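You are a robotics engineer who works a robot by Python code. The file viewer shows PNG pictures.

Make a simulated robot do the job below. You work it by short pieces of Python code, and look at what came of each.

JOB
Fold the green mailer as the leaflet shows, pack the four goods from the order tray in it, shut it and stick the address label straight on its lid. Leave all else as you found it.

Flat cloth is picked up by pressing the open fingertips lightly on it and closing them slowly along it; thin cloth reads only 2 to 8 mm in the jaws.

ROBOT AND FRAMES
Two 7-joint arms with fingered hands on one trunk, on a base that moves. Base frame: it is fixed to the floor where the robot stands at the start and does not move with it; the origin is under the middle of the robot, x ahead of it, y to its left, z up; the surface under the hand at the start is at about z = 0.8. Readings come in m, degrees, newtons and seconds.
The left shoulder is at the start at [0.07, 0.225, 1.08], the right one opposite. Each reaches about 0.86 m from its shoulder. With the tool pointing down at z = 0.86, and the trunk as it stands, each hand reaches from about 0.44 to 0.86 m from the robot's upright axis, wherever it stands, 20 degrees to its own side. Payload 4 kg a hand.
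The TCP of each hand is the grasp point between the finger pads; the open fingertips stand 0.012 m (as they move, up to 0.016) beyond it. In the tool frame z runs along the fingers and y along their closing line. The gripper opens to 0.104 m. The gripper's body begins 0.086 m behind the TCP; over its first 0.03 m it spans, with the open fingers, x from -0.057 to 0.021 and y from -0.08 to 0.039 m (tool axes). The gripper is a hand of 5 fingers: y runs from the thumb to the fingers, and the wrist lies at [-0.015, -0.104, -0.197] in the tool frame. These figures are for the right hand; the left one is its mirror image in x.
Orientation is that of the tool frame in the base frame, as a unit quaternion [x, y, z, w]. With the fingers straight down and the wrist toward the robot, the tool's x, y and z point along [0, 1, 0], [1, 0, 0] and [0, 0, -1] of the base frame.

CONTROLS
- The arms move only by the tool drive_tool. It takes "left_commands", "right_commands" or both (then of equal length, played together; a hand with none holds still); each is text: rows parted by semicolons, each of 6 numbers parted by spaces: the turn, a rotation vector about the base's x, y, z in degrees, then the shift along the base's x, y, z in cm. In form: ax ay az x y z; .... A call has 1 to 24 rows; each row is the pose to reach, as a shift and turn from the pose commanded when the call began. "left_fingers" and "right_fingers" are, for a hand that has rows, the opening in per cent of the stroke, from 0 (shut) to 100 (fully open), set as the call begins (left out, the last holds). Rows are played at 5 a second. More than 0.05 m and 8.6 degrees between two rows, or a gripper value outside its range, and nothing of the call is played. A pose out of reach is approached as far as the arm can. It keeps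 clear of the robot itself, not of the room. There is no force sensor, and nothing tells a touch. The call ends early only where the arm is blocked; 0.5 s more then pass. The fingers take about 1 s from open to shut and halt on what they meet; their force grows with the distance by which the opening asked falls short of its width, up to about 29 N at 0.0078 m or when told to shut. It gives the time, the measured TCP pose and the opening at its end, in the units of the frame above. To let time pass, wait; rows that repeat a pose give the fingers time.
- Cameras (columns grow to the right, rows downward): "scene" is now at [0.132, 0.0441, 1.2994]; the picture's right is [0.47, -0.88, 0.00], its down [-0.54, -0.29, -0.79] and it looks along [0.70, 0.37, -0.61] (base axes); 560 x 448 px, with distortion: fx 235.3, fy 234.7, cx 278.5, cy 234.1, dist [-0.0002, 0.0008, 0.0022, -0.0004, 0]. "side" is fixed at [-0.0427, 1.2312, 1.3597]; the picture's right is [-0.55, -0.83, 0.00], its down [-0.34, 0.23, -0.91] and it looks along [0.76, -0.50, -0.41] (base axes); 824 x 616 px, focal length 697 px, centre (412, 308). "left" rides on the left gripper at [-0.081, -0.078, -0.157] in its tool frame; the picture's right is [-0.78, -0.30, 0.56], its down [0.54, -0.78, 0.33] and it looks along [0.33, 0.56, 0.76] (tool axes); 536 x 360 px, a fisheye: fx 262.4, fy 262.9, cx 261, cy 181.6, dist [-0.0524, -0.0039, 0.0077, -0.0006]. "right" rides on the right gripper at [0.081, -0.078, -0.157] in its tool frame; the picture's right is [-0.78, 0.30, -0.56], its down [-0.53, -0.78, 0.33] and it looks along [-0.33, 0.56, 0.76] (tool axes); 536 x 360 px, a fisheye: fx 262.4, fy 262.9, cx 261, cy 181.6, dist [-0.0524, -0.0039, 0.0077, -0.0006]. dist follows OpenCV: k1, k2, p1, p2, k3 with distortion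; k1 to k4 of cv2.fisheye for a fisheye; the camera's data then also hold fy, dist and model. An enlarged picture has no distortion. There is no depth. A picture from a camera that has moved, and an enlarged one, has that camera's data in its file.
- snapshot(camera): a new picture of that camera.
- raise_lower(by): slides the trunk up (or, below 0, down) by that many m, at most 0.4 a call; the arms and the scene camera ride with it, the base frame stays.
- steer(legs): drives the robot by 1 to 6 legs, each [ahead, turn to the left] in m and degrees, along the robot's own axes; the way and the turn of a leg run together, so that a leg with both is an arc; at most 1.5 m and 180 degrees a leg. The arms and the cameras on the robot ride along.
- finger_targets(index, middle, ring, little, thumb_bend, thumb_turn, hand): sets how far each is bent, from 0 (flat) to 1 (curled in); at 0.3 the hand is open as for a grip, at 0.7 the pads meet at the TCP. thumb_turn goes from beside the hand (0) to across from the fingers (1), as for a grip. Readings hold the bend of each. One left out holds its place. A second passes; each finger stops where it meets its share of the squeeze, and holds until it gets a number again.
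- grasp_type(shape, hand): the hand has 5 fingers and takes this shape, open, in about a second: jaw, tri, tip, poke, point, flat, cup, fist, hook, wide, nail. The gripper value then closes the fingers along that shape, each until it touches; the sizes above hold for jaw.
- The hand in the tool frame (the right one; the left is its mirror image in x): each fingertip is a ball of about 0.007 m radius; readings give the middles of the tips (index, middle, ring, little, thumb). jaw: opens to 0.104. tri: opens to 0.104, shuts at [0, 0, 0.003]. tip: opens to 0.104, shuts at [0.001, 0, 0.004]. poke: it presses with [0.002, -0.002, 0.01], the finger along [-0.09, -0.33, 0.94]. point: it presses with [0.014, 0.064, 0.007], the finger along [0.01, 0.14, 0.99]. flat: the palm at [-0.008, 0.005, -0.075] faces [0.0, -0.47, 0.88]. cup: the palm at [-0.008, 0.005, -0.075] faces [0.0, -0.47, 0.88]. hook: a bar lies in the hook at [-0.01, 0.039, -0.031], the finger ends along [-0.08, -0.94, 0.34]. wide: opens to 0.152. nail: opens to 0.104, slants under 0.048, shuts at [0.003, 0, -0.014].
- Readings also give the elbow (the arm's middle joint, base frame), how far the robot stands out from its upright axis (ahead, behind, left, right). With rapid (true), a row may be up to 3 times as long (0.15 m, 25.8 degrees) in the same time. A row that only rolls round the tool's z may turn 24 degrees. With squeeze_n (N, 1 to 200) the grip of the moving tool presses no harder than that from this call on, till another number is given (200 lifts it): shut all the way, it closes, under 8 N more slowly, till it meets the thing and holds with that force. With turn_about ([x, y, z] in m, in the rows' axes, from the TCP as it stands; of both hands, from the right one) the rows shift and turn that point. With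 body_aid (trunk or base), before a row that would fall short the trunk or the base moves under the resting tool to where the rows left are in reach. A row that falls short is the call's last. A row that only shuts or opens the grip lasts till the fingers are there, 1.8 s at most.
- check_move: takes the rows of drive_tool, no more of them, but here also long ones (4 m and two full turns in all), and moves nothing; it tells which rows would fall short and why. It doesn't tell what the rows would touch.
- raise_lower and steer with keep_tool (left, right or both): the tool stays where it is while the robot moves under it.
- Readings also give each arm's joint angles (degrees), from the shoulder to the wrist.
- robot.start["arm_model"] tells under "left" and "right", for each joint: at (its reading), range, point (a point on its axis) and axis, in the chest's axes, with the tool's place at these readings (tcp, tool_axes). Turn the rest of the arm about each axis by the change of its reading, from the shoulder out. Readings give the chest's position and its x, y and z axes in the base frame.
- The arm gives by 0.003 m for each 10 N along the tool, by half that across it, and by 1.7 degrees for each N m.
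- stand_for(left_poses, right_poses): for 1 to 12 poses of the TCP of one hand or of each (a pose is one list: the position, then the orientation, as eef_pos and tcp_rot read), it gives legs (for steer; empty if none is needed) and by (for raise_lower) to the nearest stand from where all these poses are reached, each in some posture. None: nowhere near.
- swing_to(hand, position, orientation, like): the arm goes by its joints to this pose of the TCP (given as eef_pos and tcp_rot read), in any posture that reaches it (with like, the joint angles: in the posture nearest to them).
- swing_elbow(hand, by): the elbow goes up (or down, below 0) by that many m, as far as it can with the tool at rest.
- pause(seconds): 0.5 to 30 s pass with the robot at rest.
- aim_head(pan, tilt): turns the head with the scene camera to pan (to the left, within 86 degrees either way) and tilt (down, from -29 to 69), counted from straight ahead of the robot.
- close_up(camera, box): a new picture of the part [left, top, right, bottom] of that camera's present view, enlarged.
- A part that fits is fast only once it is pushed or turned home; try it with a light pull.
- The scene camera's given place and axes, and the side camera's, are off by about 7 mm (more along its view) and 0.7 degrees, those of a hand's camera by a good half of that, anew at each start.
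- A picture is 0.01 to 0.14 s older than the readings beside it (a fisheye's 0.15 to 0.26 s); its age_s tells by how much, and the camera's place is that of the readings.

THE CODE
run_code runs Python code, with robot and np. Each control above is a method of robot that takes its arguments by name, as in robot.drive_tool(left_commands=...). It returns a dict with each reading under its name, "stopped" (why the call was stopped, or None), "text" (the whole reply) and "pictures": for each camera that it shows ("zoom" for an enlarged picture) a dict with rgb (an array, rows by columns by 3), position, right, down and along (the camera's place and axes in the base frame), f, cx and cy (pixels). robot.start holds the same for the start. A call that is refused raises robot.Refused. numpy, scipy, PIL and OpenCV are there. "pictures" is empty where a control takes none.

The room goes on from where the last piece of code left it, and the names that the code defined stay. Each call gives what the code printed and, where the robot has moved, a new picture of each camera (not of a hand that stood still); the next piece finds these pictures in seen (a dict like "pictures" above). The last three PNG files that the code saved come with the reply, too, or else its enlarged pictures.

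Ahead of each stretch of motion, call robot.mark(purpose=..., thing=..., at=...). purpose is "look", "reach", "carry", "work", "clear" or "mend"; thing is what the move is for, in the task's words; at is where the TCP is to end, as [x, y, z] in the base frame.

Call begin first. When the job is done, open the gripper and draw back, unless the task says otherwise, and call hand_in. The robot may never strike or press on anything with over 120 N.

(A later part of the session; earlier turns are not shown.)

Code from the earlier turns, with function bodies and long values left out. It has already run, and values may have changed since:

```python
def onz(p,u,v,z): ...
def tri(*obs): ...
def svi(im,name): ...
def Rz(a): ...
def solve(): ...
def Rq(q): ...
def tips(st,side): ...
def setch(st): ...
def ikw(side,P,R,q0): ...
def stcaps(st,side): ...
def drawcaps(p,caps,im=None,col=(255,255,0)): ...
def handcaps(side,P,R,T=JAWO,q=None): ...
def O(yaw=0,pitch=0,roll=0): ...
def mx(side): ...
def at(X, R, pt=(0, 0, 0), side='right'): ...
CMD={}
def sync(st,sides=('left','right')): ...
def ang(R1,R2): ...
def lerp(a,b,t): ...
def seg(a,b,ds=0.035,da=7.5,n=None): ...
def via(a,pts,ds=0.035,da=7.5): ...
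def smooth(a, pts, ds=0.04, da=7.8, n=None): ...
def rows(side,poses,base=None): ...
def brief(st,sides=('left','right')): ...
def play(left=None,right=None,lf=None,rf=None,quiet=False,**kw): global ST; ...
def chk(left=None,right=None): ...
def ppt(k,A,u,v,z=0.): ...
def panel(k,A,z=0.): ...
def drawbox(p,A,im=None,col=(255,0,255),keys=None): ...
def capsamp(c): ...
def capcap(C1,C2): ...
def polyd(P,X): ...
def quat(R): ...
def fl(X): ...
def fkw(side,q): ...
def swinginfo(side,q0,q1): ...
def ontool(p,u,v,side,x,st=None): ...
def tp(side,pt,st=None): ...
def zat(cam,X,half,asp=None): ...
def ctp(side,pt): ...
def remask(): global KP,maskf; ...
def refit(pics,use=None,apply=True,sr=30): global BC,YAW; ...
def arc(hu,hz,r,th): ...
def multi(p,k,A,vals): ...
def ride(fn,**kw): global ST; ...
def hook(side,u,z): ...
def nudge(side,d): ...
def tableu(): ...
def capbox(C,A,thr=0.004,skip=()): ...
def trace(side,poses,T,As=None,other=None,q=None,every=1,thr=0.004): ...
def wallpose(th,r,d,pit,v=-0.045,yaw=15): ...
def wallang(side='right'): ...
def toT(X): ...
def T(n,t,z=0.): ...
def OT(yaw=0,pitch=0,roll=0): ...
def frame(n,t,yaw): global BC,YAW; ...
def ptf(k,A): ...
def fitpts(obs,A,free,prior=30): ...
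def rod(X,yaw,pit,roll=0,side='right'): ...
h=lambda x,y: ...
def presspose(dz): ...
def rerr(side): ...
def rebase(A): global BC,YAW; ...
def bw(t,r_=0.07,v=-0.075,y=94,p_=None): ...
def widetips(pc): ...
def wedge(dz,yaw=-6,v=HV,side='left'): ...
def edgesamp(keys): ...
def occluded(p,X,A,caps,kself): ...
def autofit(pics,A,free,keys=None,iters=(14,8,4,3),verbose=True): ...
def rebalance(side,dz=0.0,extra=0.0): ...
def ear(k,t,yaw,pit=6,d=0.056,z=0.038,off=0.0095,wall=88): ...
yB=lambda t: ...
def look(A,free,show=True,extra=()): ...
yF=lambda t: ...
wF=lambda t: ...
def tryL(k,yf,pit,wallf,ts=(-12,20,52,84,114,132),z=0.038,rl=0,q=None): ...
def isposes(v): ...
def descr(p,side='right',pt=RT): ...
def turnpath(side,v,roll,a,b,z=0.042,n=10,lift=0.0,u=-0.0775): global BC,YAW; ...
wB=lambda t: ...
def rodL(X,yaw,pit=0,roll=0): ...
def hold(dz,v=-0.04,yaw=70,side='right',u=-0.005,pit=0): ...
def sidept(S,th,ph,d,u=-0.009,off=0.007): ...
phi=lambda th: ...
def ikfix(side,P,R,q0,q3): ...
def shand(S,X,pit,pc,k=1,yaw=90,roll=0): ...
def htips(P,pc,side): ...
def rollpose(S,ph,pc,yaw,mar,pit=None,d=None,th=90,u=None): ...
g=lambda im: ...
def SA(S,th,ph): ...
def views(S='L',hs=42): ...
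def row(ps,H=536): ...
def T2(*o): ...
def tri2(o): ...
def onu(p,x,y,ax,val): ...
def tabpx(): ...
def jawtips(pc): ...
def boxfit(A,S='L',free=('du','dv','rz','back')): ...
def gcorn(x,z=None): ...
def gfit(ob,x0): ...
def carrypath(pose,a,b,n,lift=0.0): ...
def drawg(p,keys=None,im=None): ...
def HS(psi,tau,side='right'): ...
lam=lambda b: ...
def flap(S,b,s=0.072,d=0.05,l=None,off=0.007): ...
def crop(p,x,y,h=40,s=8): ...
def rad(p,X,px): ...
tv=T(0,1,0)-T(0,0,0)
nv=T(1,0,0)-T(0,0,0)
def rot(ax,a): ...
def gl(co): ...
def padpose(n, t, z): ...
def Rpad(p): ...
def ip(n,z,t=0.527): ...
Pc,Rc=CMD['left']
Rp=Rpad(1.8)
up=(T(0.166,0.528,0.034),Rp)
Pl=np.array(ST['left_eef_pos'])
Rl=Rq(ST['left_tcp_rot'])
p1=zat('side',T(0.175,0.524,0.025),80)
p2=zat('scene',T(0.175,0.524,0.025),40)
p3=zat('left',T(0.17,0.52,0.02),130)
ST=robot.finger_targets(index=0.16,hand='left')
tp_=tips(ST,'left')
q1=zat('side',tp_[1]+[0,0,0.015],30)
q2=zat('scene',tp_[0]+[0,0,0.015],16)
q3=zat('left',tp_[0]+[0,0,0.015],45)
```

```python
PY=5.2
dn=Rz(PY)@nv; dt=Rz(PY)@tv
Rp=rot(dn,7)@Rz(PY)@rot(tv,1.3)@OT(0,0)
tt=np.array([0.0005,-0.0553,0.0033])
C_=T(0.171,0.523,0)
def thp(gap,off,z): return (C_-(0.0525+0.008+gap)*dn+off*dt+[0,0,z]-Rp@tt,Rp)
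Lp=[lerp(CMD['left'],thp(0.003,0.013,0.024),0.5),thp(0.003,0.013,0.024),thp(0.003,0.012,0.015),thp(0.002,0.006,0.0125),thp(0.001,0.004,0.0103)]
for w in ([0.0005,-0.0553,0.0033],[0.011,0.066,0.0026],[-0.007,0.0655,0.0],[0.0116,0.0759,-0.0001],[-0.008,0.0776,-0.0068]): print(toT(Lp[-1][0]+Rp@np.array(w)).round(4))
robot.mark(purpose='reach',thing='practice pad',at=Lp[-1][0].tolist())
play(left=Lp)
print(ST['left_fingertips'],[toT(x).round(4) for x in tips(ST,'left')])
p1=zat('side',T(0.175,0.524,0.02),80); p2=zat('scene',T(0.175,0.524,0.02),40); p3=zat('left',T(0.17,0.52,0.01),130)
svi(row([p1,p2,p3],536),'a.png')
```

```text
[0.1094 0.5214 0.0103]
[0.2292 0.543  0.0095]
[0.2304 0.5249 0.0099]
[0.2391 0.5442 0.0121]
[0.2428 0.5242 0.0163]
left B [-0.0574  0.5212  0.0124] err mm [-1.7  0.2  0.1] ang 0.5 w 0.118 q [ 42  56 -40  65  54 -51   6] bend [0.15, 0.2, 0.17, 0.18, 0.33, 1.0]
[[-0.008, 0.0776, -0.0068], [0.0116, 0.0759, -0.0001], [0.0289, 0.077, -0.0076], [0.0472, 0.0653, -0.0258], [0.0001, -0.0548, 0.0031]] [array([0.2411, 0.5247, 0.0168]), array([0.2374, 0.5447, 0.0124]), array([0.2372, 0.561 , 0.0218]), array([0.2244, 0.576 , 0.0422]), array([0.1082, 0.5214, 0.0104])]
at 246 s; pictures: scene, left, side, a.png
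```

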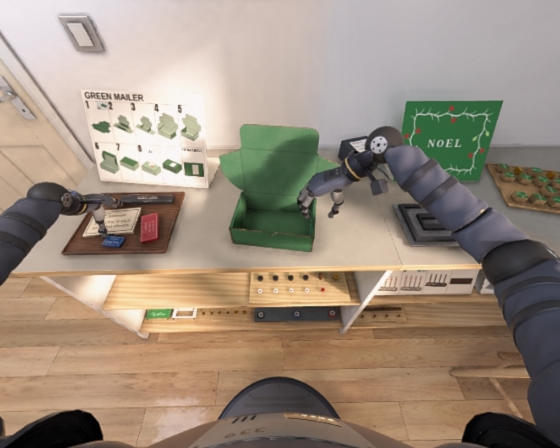

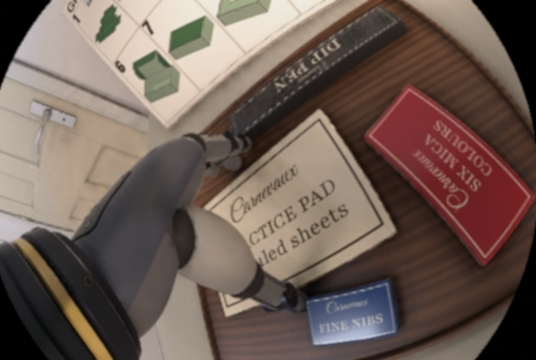

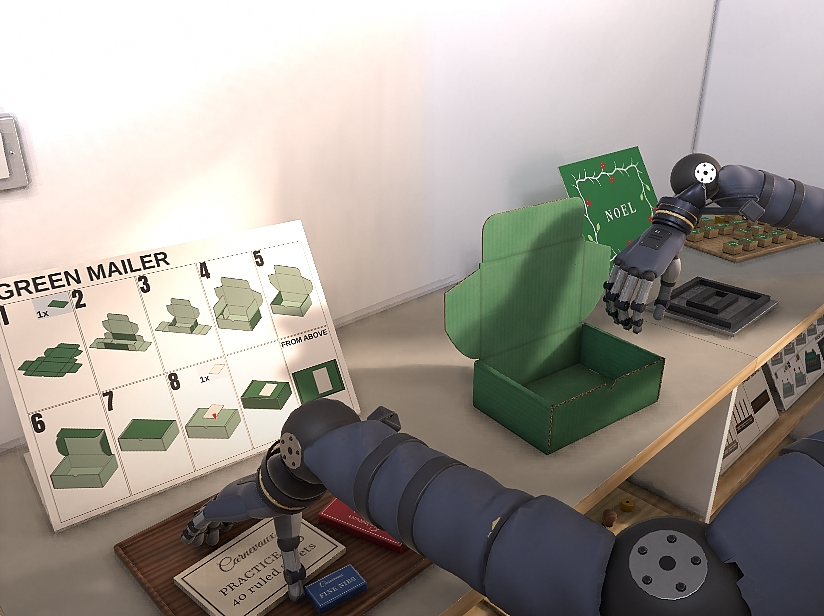

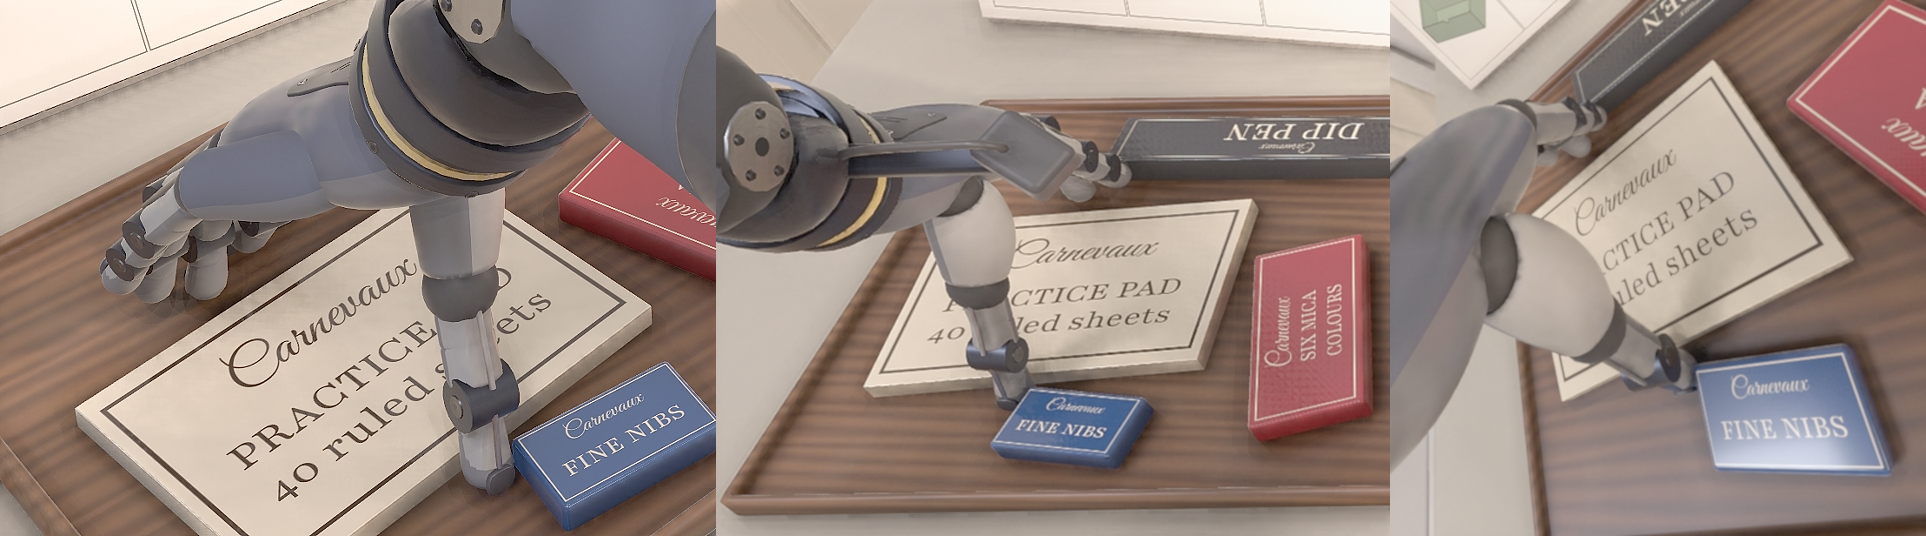

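```python
robot.mark(purpose='reach',thing='practice pad',at=CMD['left'][0].tolist())
ST=robot.finger_targets(index=0.45,middle=0.45,hand='left')
brief(ST,('left',))
print(ST['left_fingertips'],[toT(x).round(4) for x in tips(ST,'left')])
p1=zat('side',T(0.175,0.524,0.02),80); p2=zat('scene',T(0.175,0.524,0.02),40); p3=zat('left',T(0.17,0.52,0.01),130)
svi(p1['rgb'],'a.png');svi(row([p2,p3],536),'b.png')
```

```text
left B [-0.0546  0.5201  0.0153] err mm [ 1.  -0.9  3. ] ang 1.0 w 0.1022 q [ 42  56 -40  65  54 -50   7] bend [0.29, 0.29, 0.17, 0.18, 0.33, 0.98]
[[-0.0067, 0.0598, 0.0023], [0.0123, 0.0611, 0.0042], [0.0289, 0.077, -0.0076], [0.0472, 0.0653, -0.0258], [0.0001, -0.057, 0.0022]] [array([0.2256, 0.5238, 0.0118]), array([0.2251, 0.5429, 0.012 ]), array([0.2396, 0.5595, 0.0255]), array([0.2267, 0.5745, 0.0457]), array([0.1087, 0.5197, 0.0136])]
at 247 s; pictures: scene, left, side, a.png, b.png
```

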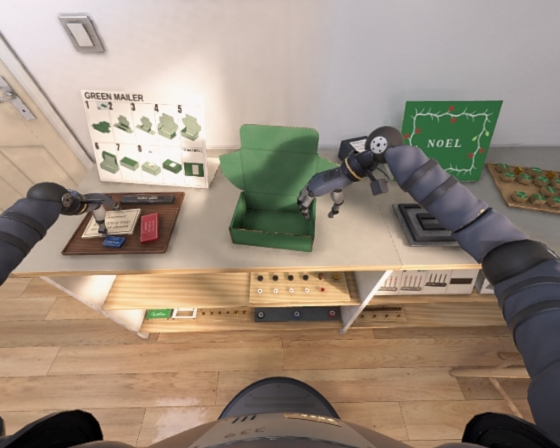

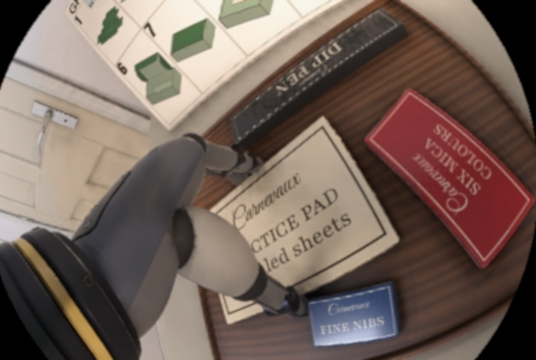

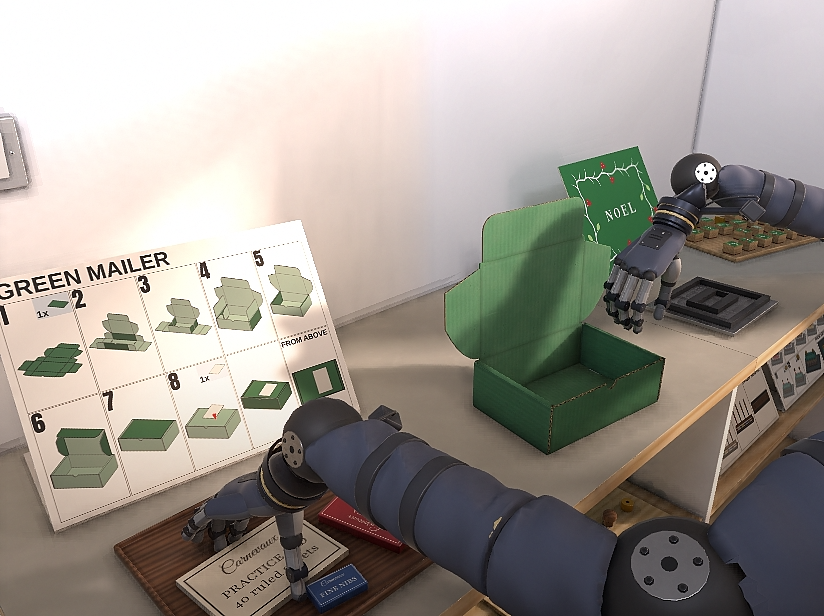

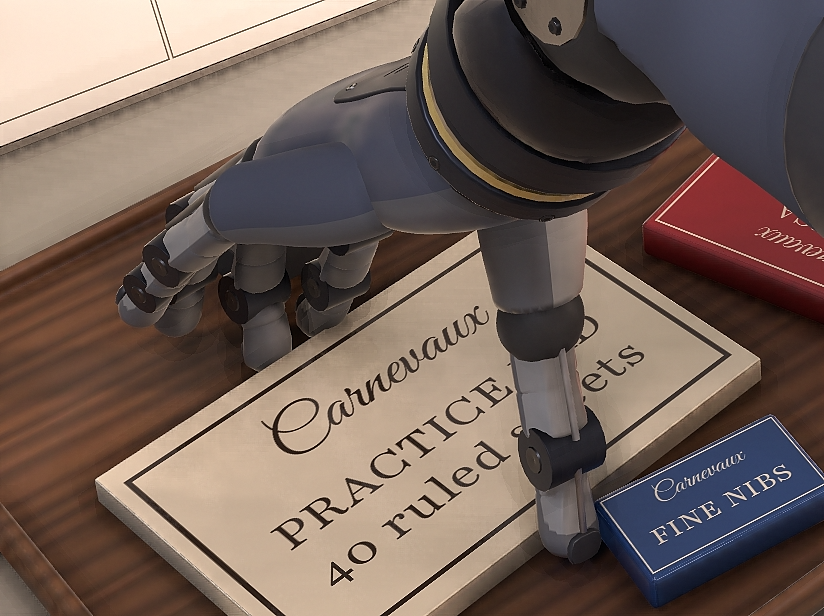

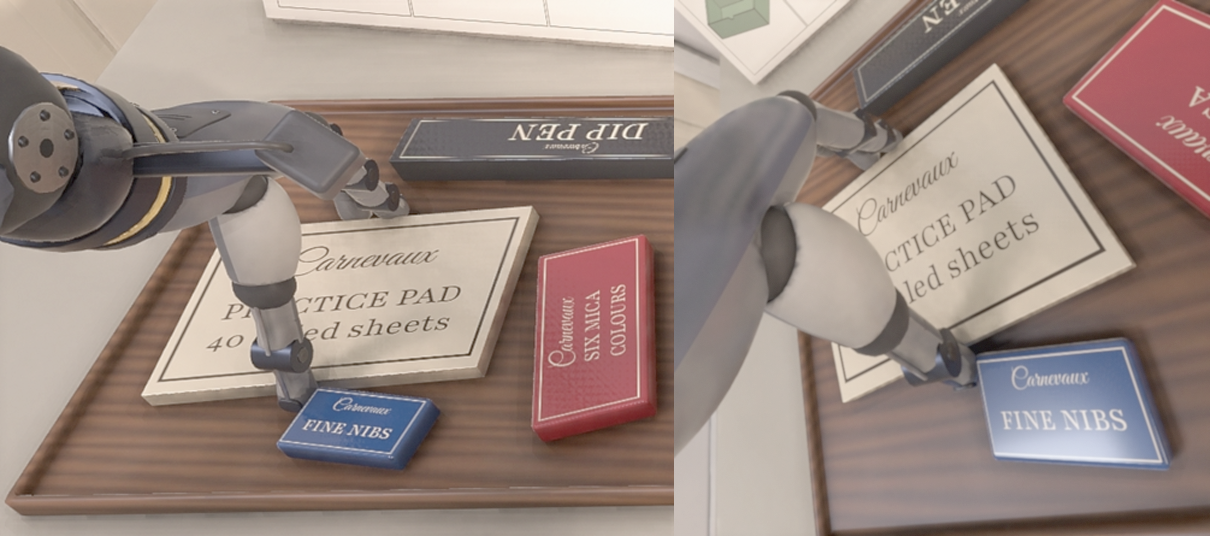

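```python
tp_=tips(ST,'left')
q1=zat('side',tp_[4]+[0,0,0.005],22); q2=zat('scene',tp_[4]+[0,0,0.005],14); q3=zat('left',tp_[4]+[0,0,0.005],45)
svi(g(q1['rgb']),'a.png');svi(g(q2['rgb']),'b.png');svi(g(q3['rgb']),'c.png')
for nm,ob in dict(NR=[(p1,760,360),(p2,483/1.2045,367/1.2045),(p3,1135-674,265)]).items():
    X,e=tri(*ob); print(nm,toT(X).round(4),e)
```

```text
NR [0.1219 0.4429 0.0101] [0.0012 0.0011 0.0017]
at 247 s; pictures: a.png, b.png, c.png
```

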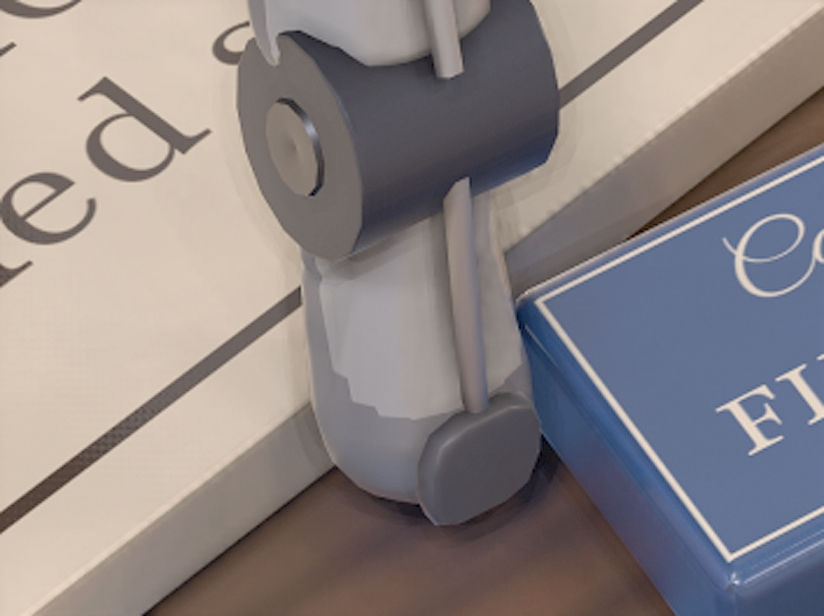

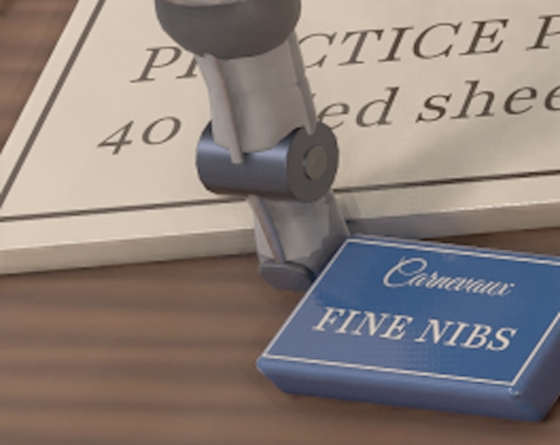

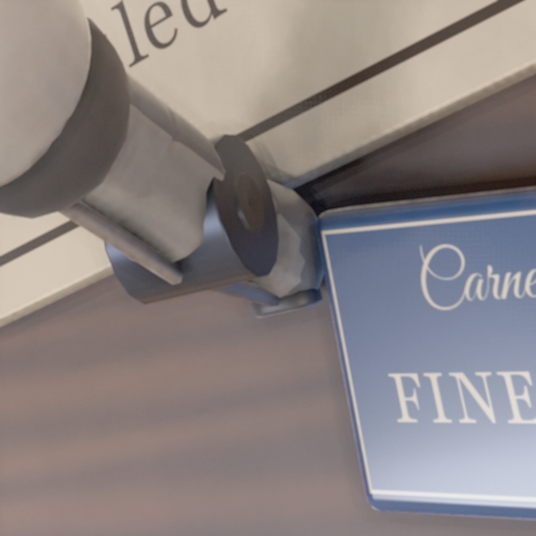

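```python
Pc,Rc=CMD['left']
tl=np.array([0.0,-0.057,0.0022]); fl_=np.array([0.003,0.0605,0.0033])
zt=toT(Pc+Rc@tl)[2]; zf=toT(Pc+Rc@fl_)[2]; print(zt,zf)
def seat(zt2,zf2):
    a_=np.degrees(((zf-zf2)-(zt-zt2))/0.1175)
    R_=rot(dt,a_)@Rc
    Xt=Pc+Rc@tl+[0,0,zt2-zt]
    return (Xt-R_@tl,R_)
s1=seat(0.0035,0.0105); s2=seat(0.0095,0.0105)
for s_ in (s1,s2): print(toT(s_[0]+s_[1]@tl).round(4),toT(s_[0]+s_[1]@fl_).round(4))
robot.mark(purpose='reach',thing='practice pad',at=s2[0].tolist())
play(left=[lerp(CMD['left'],s1,0.5),s1,s1,s2])
print(ST['left_fingertips'],[toT(x).round(4) for x in tips(ST,'left')])
r1=robot.close_up(camera='side',box=q1['box']) if False else zat('side',tp_[4]+[0,0,0.005],22)
r2=zat('side',tp_[1]+[0,0,0.005],22)
svi(g(r1['rgb']),'a.png');svi(g(r2['rgb']),'b.png')
```

```text
0.011368866059332742 0.007997062830713112
[0.1078 0.5206 0.0035] [0.2243 0.5347 0.0105]
[0.1078 0.5206 0.0095] [0.2245 0.5347 0.0105]
left B [-0.0549  0.5203  0.0148] err mm [ 0.8 -0.7  2.3] ang 0.6 w 0.1022 q [ 40  57 -39  67  53 -48   9] bend [0.3, 0.3, 0.17, 0.18, 0.22, 0.98]
[[-0.0063, 0.0594, 0.0015], [0.012, 0.0587, 0.0052], [0.0289, 0.077, -0.0076], [0.0472, 0.0653, -0.0258], [0.0004, -0.0572, 0.0021]] [array([0.225 , 0.5245, 0.014 ]), array([0.2225, 0.543 , 0.0126]), array([0.2389, 0.5598, 0.0278]), array([0.2253, 0.5745, 0.0478]), array([0.1083, 0.5201, 0.0113])]
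at 249 s; pictures: scene, side, a.png, b.png
```

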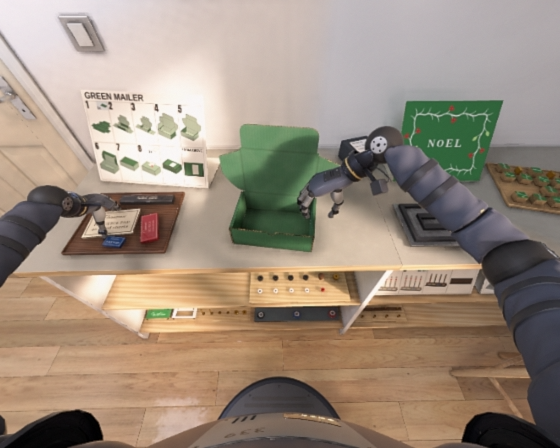

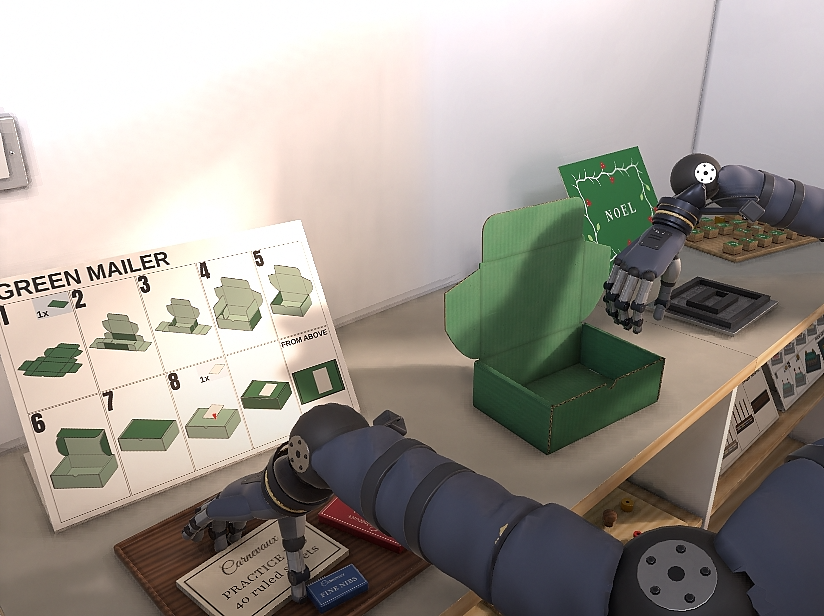

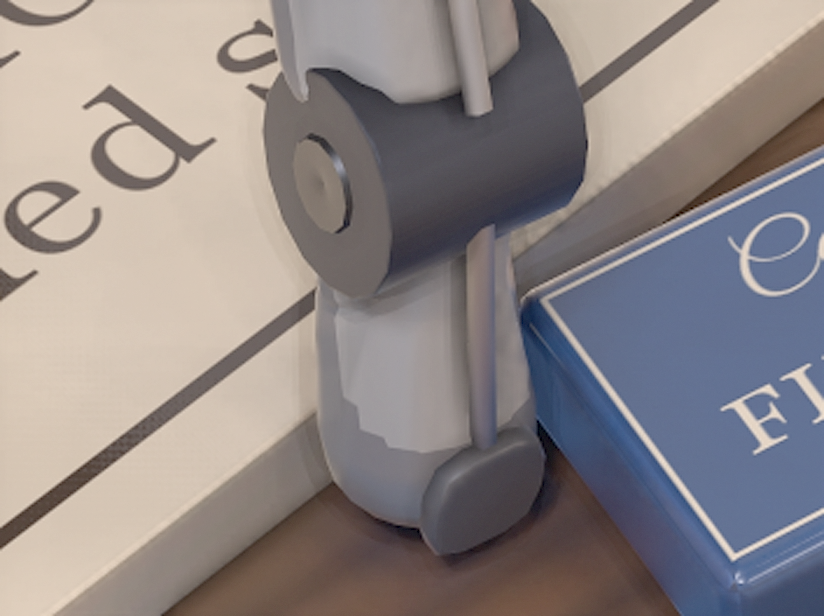

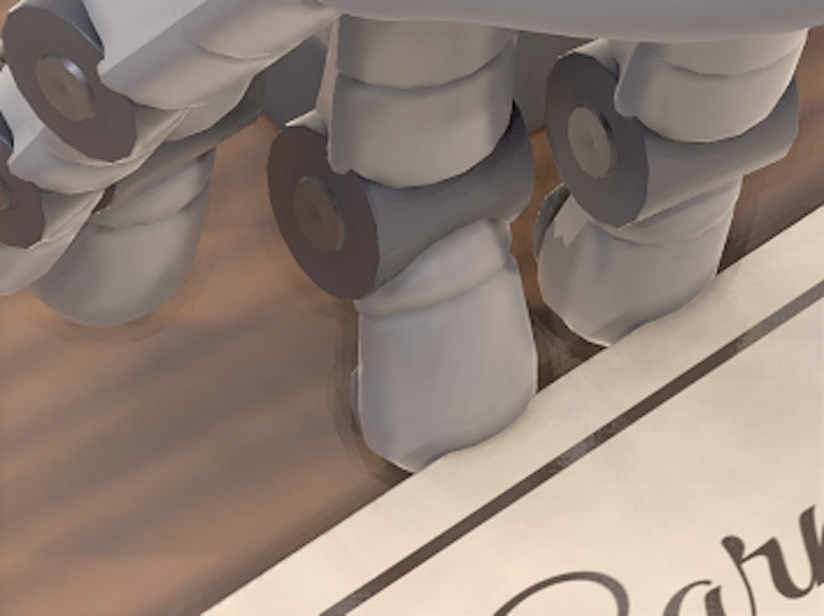

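```python
Pc,Rc=CMD['left']
robot.mark(purpose='carry',thing='practice pad',at=(Pc+[0,0,0.014]).tolist())
play(left=[(Pc+[0,0,d],Rc) for d in (0.003,0.007,0.014)])
print(ST['left_fingertips'],[toT(x).round(4) for x in tips(ST,'left')])
p1=zat('side',T(0.175,0.524,0.02),80); p2=zat('scene',T(0.175,0.524,0.02),40); p3=zat('left',T(0.17,0.52,0.02),130)
svi(p1['rgb'],'a.png');svi(row([p2,p3],536),'b.png')
```

```text
left B [-0.0569  0.5219  0.0268] err mm [-1.2  0.9  0.3] ang 0.4 w 0.0935 q [ 41  58 -39  68  53 -50   9] bend [0.32, 0.35, 0.17, 0.18, 0.35, 0.98]
[[-0.0062, 0.0555, 0.0039], [0.012, 0.0526, 0.0068], [0.0289, 0.077, -0.0076], [0.0472, 0.0653, -0.0258], [0.0, -0.0533, 0.0035]] [array([0.2193, 0.5264, 0.0233]), array([0.2147, 0.5444, 0.0226]), array([0.2372, 0.5617, 0.0395]), array([0.2236, 0.5764, 0.0595]), array([0.1104, 0.5221, 0.0222])]
at 250 s; pictures: scene, left, side, a.png, b.png
```

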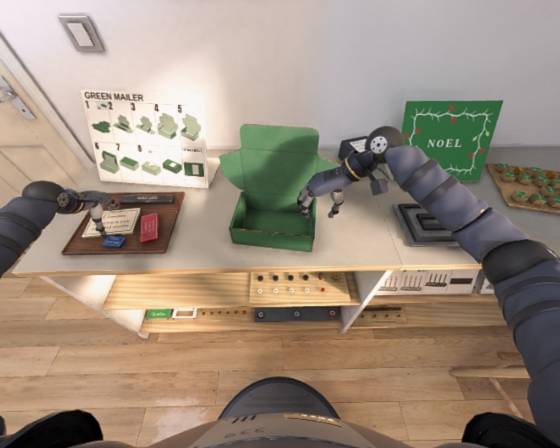

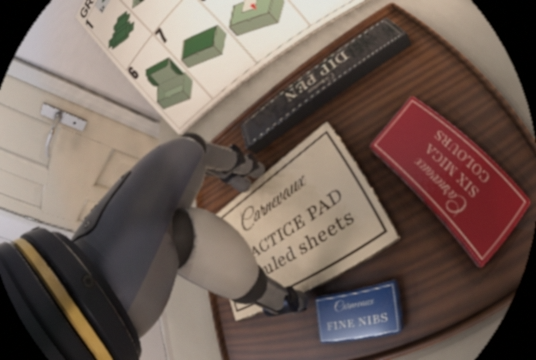

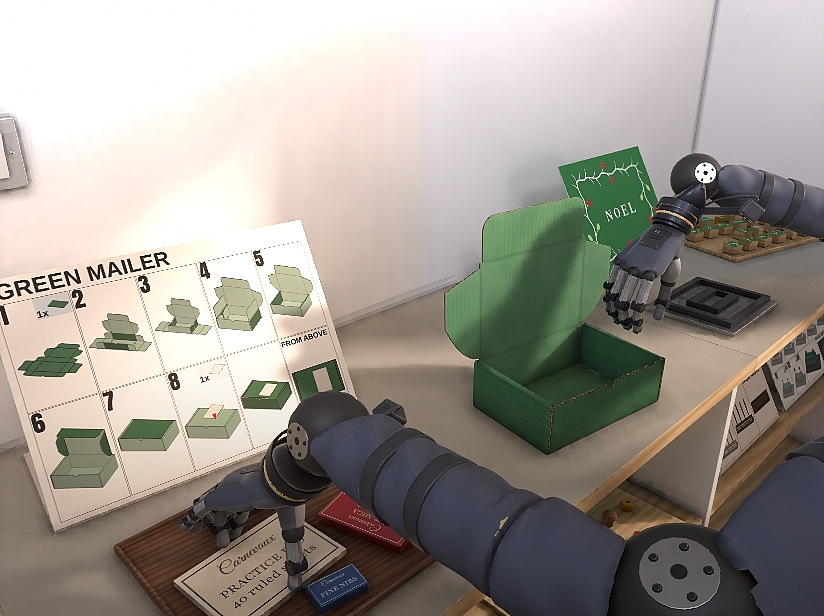

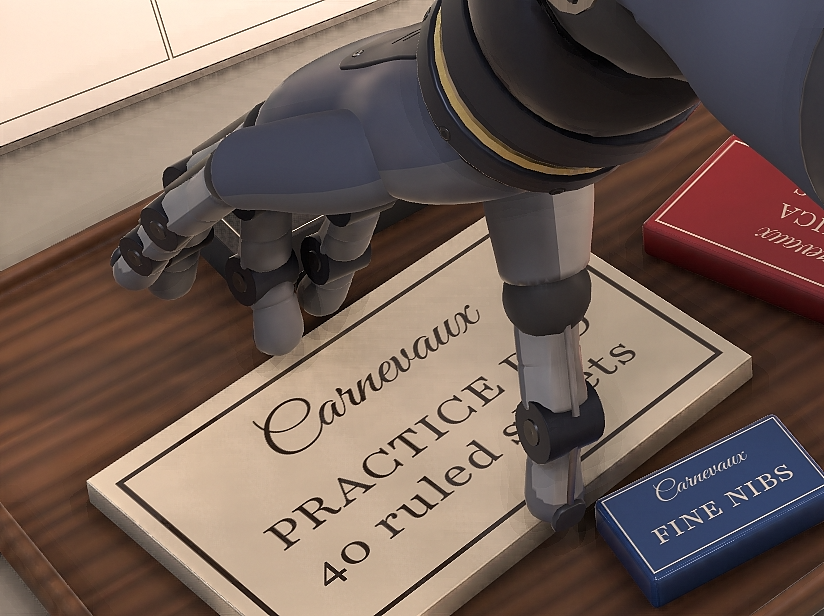

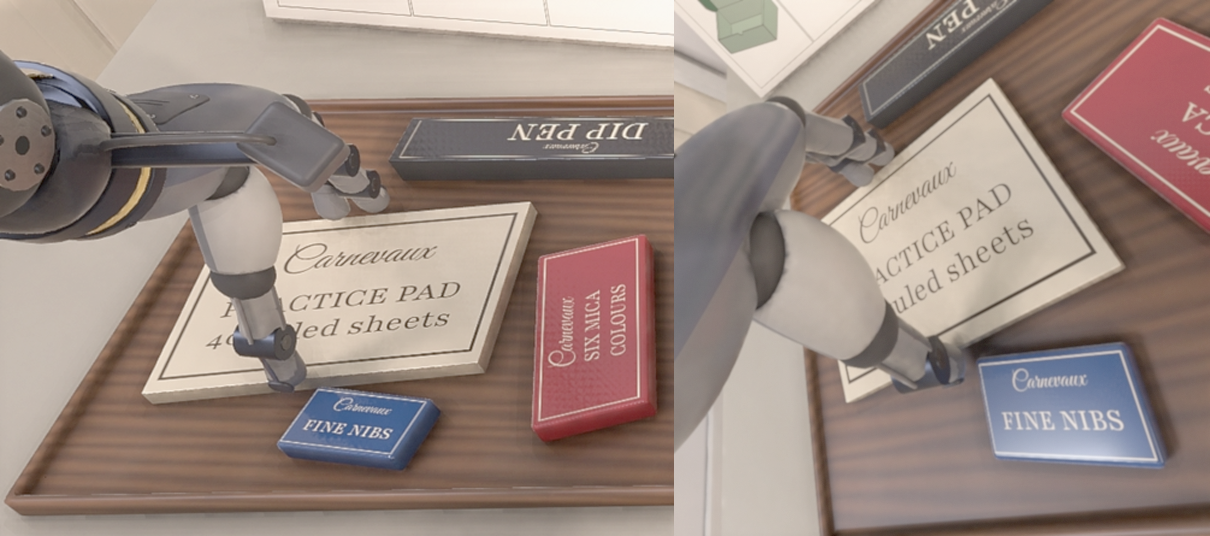

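```python
p1=zat('side',T(0.11,0.49,0.012),60); p2=zat('scene',T(0.15,0.50,0.01),48); p3=zat('left',T(0.12,0.49,0.01),130)
svi(g(p1['rgb']),'a.png');svi(p2['rgb'],'b.png');svi(p3['rgb'],'c.png')
p4=zat('scene',T(0.065,0.60,0.005),12); svi(g(p4['rgb']),'d.png')
```

```text
at 250 s; pictures: b.png, c.png, d.png
```

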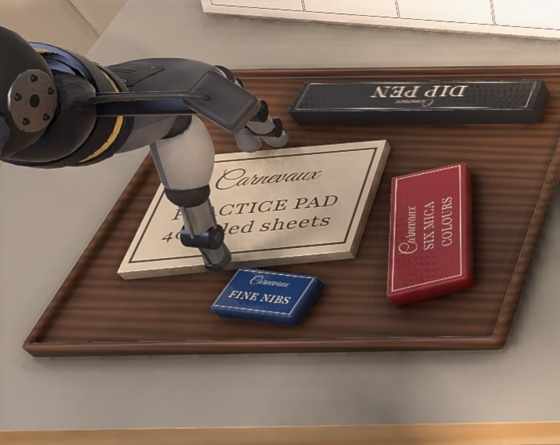

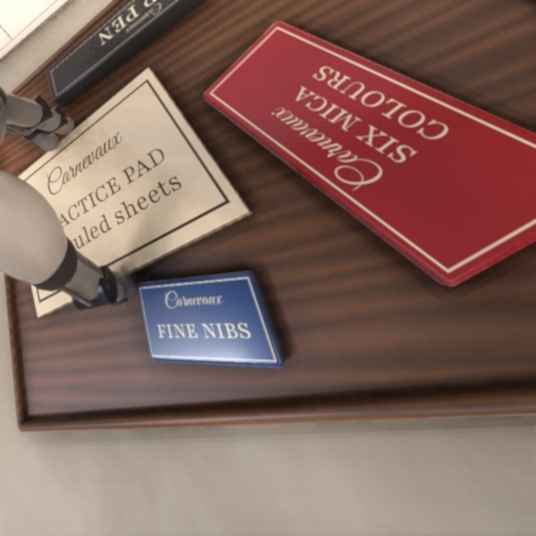

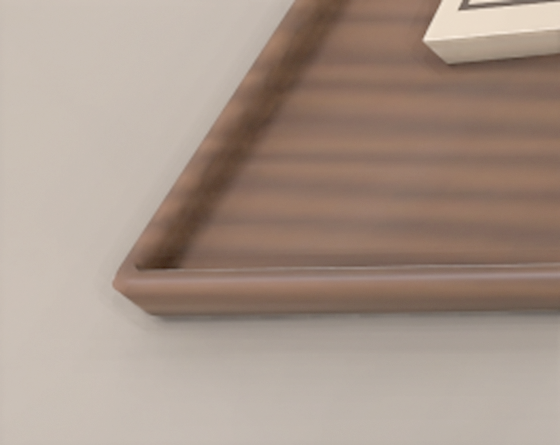

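View a.png

```text
The path a.png is not an absolute path, it should start with `/`. Maybe you meant /a.png?
```

```python
def oz(p,pts,z): return np.array([toT(onz(p,u_,v_,0.803+z)) for u_,v_ in pts]).round(4)
print('pad',oz(p2,[(117,270),(351,251),(387,140)],0.011),oz(p3,[(37,316),(250,211),(148,68)],0.011))
print('blue',oz(p2,[(236,269),(319,277),(293,316),(210,307)],0.0145),oz(p3,[(139,283),(252,271),(282,366),(152,361)],0.0145))
print('red',oz(p2,[(392,178),(466,162),(469,278),(387,297)],0.014))
print('pen',oz(p2,[(303,83),(540,80),(541,108),(290,109)],0.018))
X,e=tri((p4,116,283),(p3,19,428));print('rim outer top',toT(X),e)
X,e=tri((p4,135,267),(p3,25,418));print('rim inner top',toT(X),e)
print(oz(p4,[(153,315)],-0.003))
for z in (0.006,0.008,0.010,0.012): print(z,oz(p4,[(116,283),(135,267),(559,263)],z))
print('far rim',oz(p2,[(250,79),(500,77)],0.0035),oz(p2,[(250,68),(500,66)],0.009))
import os; print(os.getcwd())
svi(g(p1['rgb']),'a.png')
```

```text
pad [[0.1113 0.5935 0.011 ]
 [0.1247 0.4442 0.011 ]
 [0.2287 0.4555 0.011 ]] [[0.107  0.5994 0.011 ]
 [0.1225 0.4462 0.011 ]
 [0.2298 0.4585 0.011 ]]
blue [[0.108  0.5118 0.0145]
 [0.1003 0.4545 0.0145]
 [0.0692 0.4592 0.0145]
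 [0.0773 0.5153 0.0145]] [[0.1074 0.5127 0.0145]
 [0.0988 0.4569 0.0145]
 [0.0655 0.4629 0.0145]
 [0.0732 0.5186 0.0145]]
red [[0.1881 0.4368 0.014 ]
 [0.2027 0.3892 0.014 ]
 [0.0981 0.3563 0.014 ]
 [0.0836 0.4048 0.014 ]]
pen [[0.2831 0.5339 0.018 ]
 [0.2832 0.3556 0.018 ]
 [0.2528 0.3472 0.018 ]
 [0.2551 0.5326 0.018 ]]
rim outer top [0.0505 0.6228 0.0136] [0.0022 0.0022]
rim inner top [0.0544 0.6209 0.0117] [0.0007 0.0007]
[[ 0.0526  0.6262 -0.003 ]]
0.006 [[0.0542 0.6277 0.006 ]
 [0.0579 0.6261 0.006 ]
 [0.0574 0.5439 0.006 ]]
0.008 [[0.0529 0.6255 0.008 ]
 [0.0566 0.6239 0.008 ]
 [0.056  0.542  0.008 ]]
0.01 [[0.0515 0.6234 0.01  ]
 [0.0552 0.6217 0.01  ]
 [0.0546 0.5401 0.01  ]]
0.012 [[0.0501 0.6212 0.012 ]
 [0.0538 0.6196 0.012 ]
 [0.0533 0.5382 0.012 ]]
far rim [[0.3044 0.5906 0.0035]
 [0.3032 0.3968 0.0035]] [[0.3109 0.5903 0.009 ]
 [0.3097 0.3965 0.009 ]]
/workdir/runs/start0
at 250 s; pictures: a.png
```

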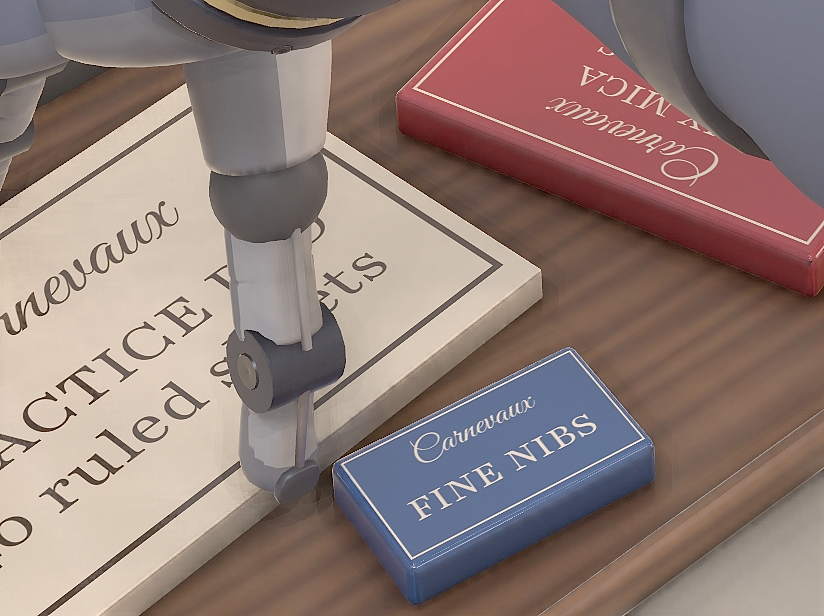

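```python
robot.mark(purpose='mend',thing='practice pad',at=list(ST['left_eef_pos']))
ST=robot.finger_targets(index=0.17,middle=0.19,hand='left')
print(ST['left_fingertips'])
tt=np.array([0.0,-0.0543,0.0033])
def RA(p,roll=5,yaw=5.5): return rot(Rz(yaw)@nv,roll)@Rz(yaw)@rot(tv,p)@OT(0,0)
def th(n,t,z,R): return (T(n,t,z)-R@tt,R)
R1=RA(-5)
Lp=[th(0.098,0.512,0.028,RA(-3,6)),th(0.072,0.485,0.028,R1),th(0.059,0.474,0.024,R1),th(0.060,0.474,0.0198,R1),th(0.068,0.476,0.016,R1),th(0.081,0.482,0.013,R1),th(0.094,0.488,0.013,R1),th(0.092,0.488,0.016,R1),th(0.094,0.505,0.028,RA(-3)),th(0.108,0.535,0.029,RA(-1)),th(0.116,0.546,0.027,RA(0))]
for p_ in Lp: print([toT(p_[0]+p_[1]@np.array(w)).round(3).tolist() for w in ([0.0116,0.076,0.0],[-0.008,0.076,-0.005])])
robot.mark(purpose='work',thing='blue box of nibs, as a prop for the pad',at=Lp[6][0].tolist())
play(left=Lp)
print(ST['left_fingertips'],[toT(x).round(4) for x in tips(ST,'left')])
p1=zat('side',T(0.16,0.51,0.015),80); p2=zat('scene',T(0.16,0.51,0.01),44); p3=zat('left',T(0.16,0.50,0.01),120)
svi(p1['rgb'],'a.png');svi(p2['rgb'],'b.png');svi(p3['rgb'],'c.png')
```

```text
[[-0.0072, 0.0634, -0.0005], [0.0112, 0.0779, -0.0007], [0.0289, 0.077, -0.0076], [0.0472, 0.0653, -0.0258], [0.0, -0.0533, 0.0035]]
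[[0.226, 0.535, 0.039], [0.228, 0.515, 0.042]]
[[0.2, 0.508, 0.044], [0.201, 0.488, 0.047]]
[[0.187, 0.497, 0.04], [0.188, 0.477, 0.043]]
[[0.188, 0.497, 0.035], [0.189, 0.477, 0.039]]
[[0.196, 0.499, 0.032], [0.197, 0.479, 0.035]]
[[0.209, 0.505, 0.029], [0.21, 0.485, 0.032]]
[[0.222, 0.511, 0.029], [0.223, 0.491, 0.032]]
[[0.22, 0.511, 0.032], [0.221, 0.491, 0.035]]
[[0.222, 0.528, 0.039], [0.224, 0.508, 0.042]]
[[0.237, 0.559, 0.036], [0.238, 0.539, 0.039]]
[[0.245, 0.57, 0.031], [0.247, 0.55, 0.035]]
left B [-0.0542  0.5459  0.0296] err mm [-0.2 -0.9 -0.7] ang 0.5 w 0.1032 q [ 45  57 -40  60  61 -50   0] bend [0.24, 0.19, 0.17, 0.18, 0.33, 0.99]
[[-0.0069, 0.0653, 0.0007], [0.0112, 0.0779, -0.0007], [0.0289, 0.077, -0.0076], [0.0472, 0.0653, -0.0258], [0.0, -0.0533, 0.0035]] [array([0.2354, 0.5496, 0.0288]), array([0.2462, 0.5686, 0.0317]), array([0.2436, 0.5855, 0.04  ]), array([0.2302, 0.6011, 0.0595]), array([0.1167, 0.5453, 0.0258])]
at 254 s; pictures: scene, left, side, a.png, b.png, c.png
```

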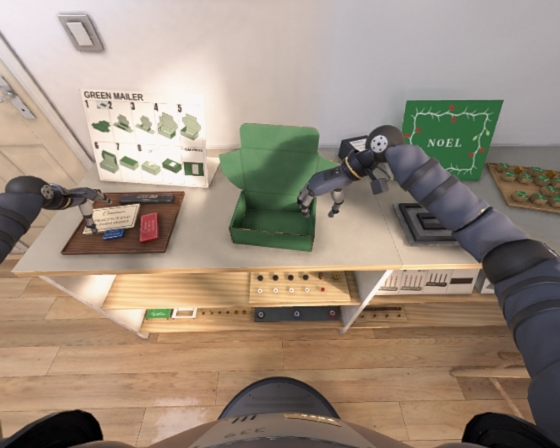

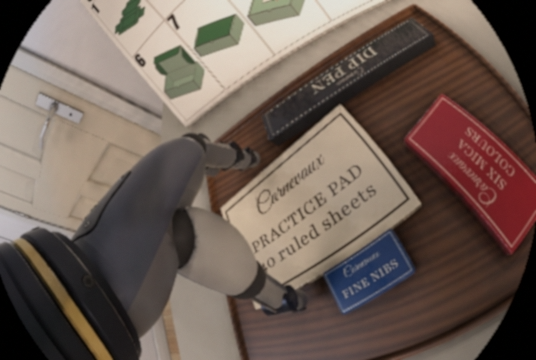

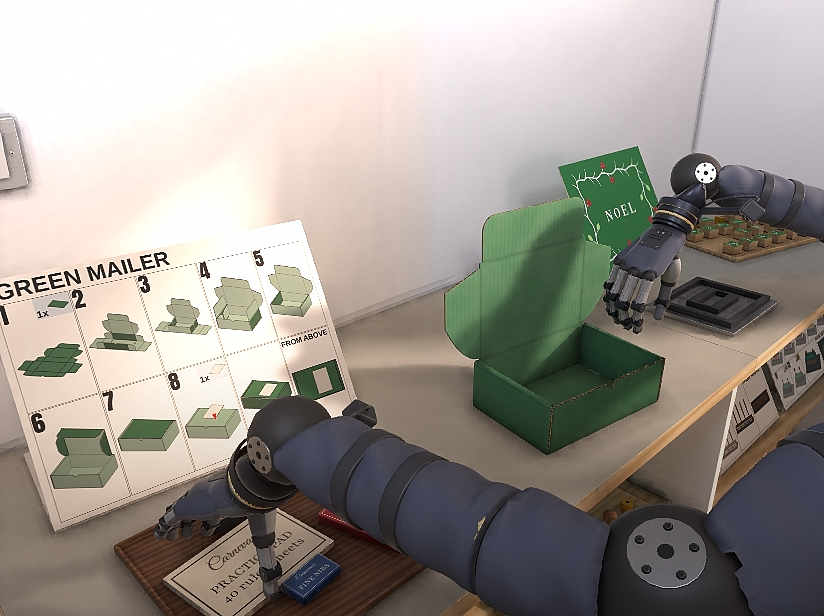

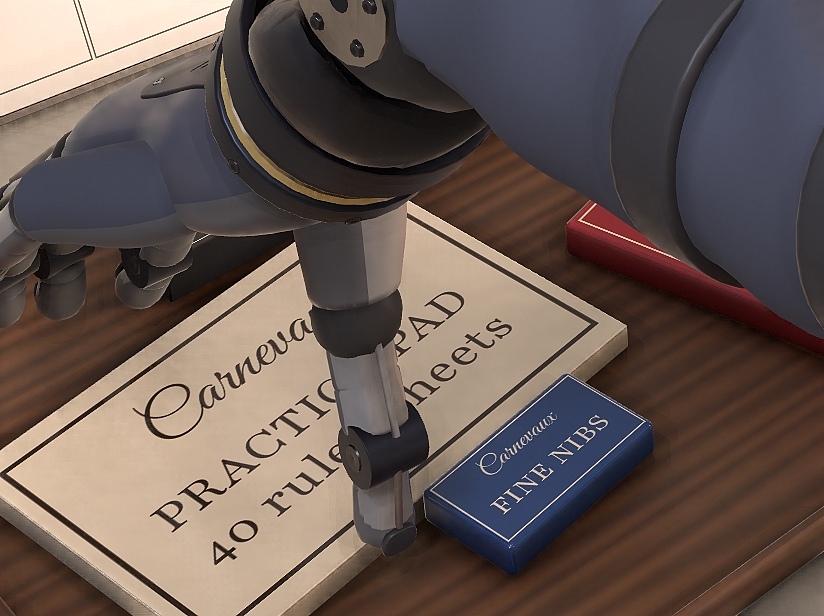

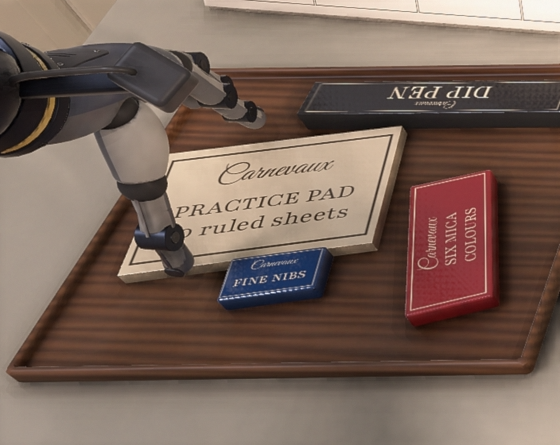

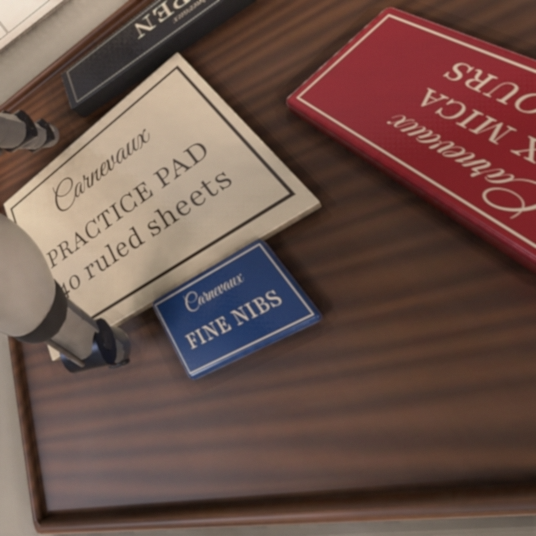

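```python
print('pad',oz(p2,[(117,275),(374,243),(403,126)],0.011),oz(p3,[(52,361),(320,205),(177,53),(3,205)],0.011),oz(p1,[(627,326)],0.011))
print('blue',oz(p2,[(233,260),(326,247),(317,287),(218,301)],0.0138),oz(p3,[(153,304),(262,239),(321,316),(191,378)],0.0138),oz(p1,[(424,491),(566,374),(653,421),(513,548)],0.0138))
print('red',oz(p2,[(412,186),(490,169),(492,295),(406,315)],0.0138))
print('pen',oz(p2,[(313,82),(298,112),(559,110)],0.018))
```

```text
pad [[0.1209 0.5941 0.011 ]
 [0.1436 0.4461 0.011 ]
 [0.2472 0.4635 0.011 ]] [[0.1178 0.5953 0.011 ]
 [0.1414 0.4467 0.011 ]
 [0.2475 0.4639 0.011 ]
 [0.2231 0.6137 0.011 ]] [[0.1437 0.4475 0.011 ]]
blue [[0.1292 0.5256 0.0138]
 [0.1386 0.4725 0.0138]
 [0.1071 0.4658 0.0138]
 [0.0975 0.521  0.0138]] [[0.1274 0.5266 0.0138]
 [0.1369 0.4711 0.0138]
 [0.105  0.4661 0.0138]
 [0.0958 0.5212 0.0138]] [[0.1298 0.5267 0.0138]
 [0.138  0.4735 0.0138]
 [0.1069 0.4671 0.0138]
 [0.0974 0.5212 0.0138]]
red [[0.1891 0.4365 0.0138]
 [0.2033 0.3906 0.0138]
 [0.0991 0.3584 0.0138]
 [0.085  0.4049 0.0138]]
pen [[0.2845 0.535  0.018 ]
 [0.2548 0.5335 0.018 ]
 [0.2535 0.3573 0.018 ]]
at 254 s; pictures: none, as the robot has not moved
```

```python
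PY=9.0; dn=Rz(PY)@nv; dt=Rz(PY)@tv; C_=T(0.1835,0.529,0)
mt=np.array([0.0115,0.0662,0.0025]); tt=np.array([0.0,-0.0540,0.0032])
p_=np.degrees(((0.0095-0.0112)+(tt[2]-mt[2]))/0.120); print(p_)
Rp=RA(p_,0,PY)
def thp(gap,off,z): return (C_-(0.0525+0.008+gap)*dn+off*dt+[0,0,z]-Rp@tt,Rp)
Lp=[lerp(CMD['left'],thp(0.003,0.021,0.022),0.5),thp(0.003,0.021,0.022),thp(0.0025,0.020,0.014),thp(0.0005,0.020,0.0095)]
print(toT(Lp[-1][0]+Rp@tt).round(4),toT(Lp[-1][0]+Rp@mt).round(4))
robot.mark(purpose='reach',thing='practice pad',at=Lp[-1][0].tolist())
ST=robot.finger_targets(index=0.1,hand='left')
print(ST['left_fingertips'])
if ST['left_fingertips'][0][1]>0.072:
    play(left=Lp,squeeze_n=7)
    print([toT(x).round(4) for x in tips(ST,'left')])
    ST=robot.finger_targets(middle=0.28,hand='left'); brief(ST,('left',))
    print(ST['left_fingertips'],[toT(x).round(4) for x in tips(ST,'left')])
tp_=tips(ST,'left')
r1=zat('side',tp_[4]+[0,0,0.005],22);r2=zat('side',tp_[1]+[0,0,0.005],22)
svi(g(r1['rgb']),'a.png');svi(g(r2['rgb']),'b.png')
```

```text
-0.477464829275686
[0.1201 0.5392 0.0095] [0.237  0.5694 0.0112]
[[-0.0088, 0.0798, -0.0096], [0.0112, 0.0779, -0.0007], [0.0289, 0.077, -0.0076], [0.0472, 0.0653, -0.0258], [0.0, -0.0533, 0.0035]]
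left B [-0.0497  0.5446  0.0139] err mm [0.4 0.5 0.8] ang 0.3 w 0.1252 q [ 44  55 -38  56  64 -48   1] bend [0.1, 0.19, 0.17, 0.18, 0.33, 1.0]
[array([0.2591, 0.5523, 0.0279]), array([0.2491, 0.5714, 0.0152]), array([0.2454, 0.5888, 0.022 ]), array([0.2308, 0.6051, 0.04  ]), array([0.1213, 0.5397, 0.0099])]
left B [-0.05    0.5448  0.0139] err mm [0.1 0.7 0.8] ang 0.3 w 0.1251 q [ 44  55 -38  56  64 -48   1] bend [0.1, 0.26, 0.17, 0.18, 0.11, 1.0]
[[-0.0093, 0.0849, -0.0132], [0.011, 0.066, 0.0045], [0.0289, 0.077, -0.0076], [0.0472, 0.0653, -0.0258], [0.0, -0.0533, 0.0035]] [array([0.2588, 0.5525, 0.0279]), array([0.2372, 0.5695, 0.0099]), array([0.2452, 0.5889, 0.022 ]), array([0.2306, 0.6053, 0.04  ]), array([0.1211, 0.5401, 0.0099])]
at 257 s; pictures: scene, left, side, a.png, b.png
```

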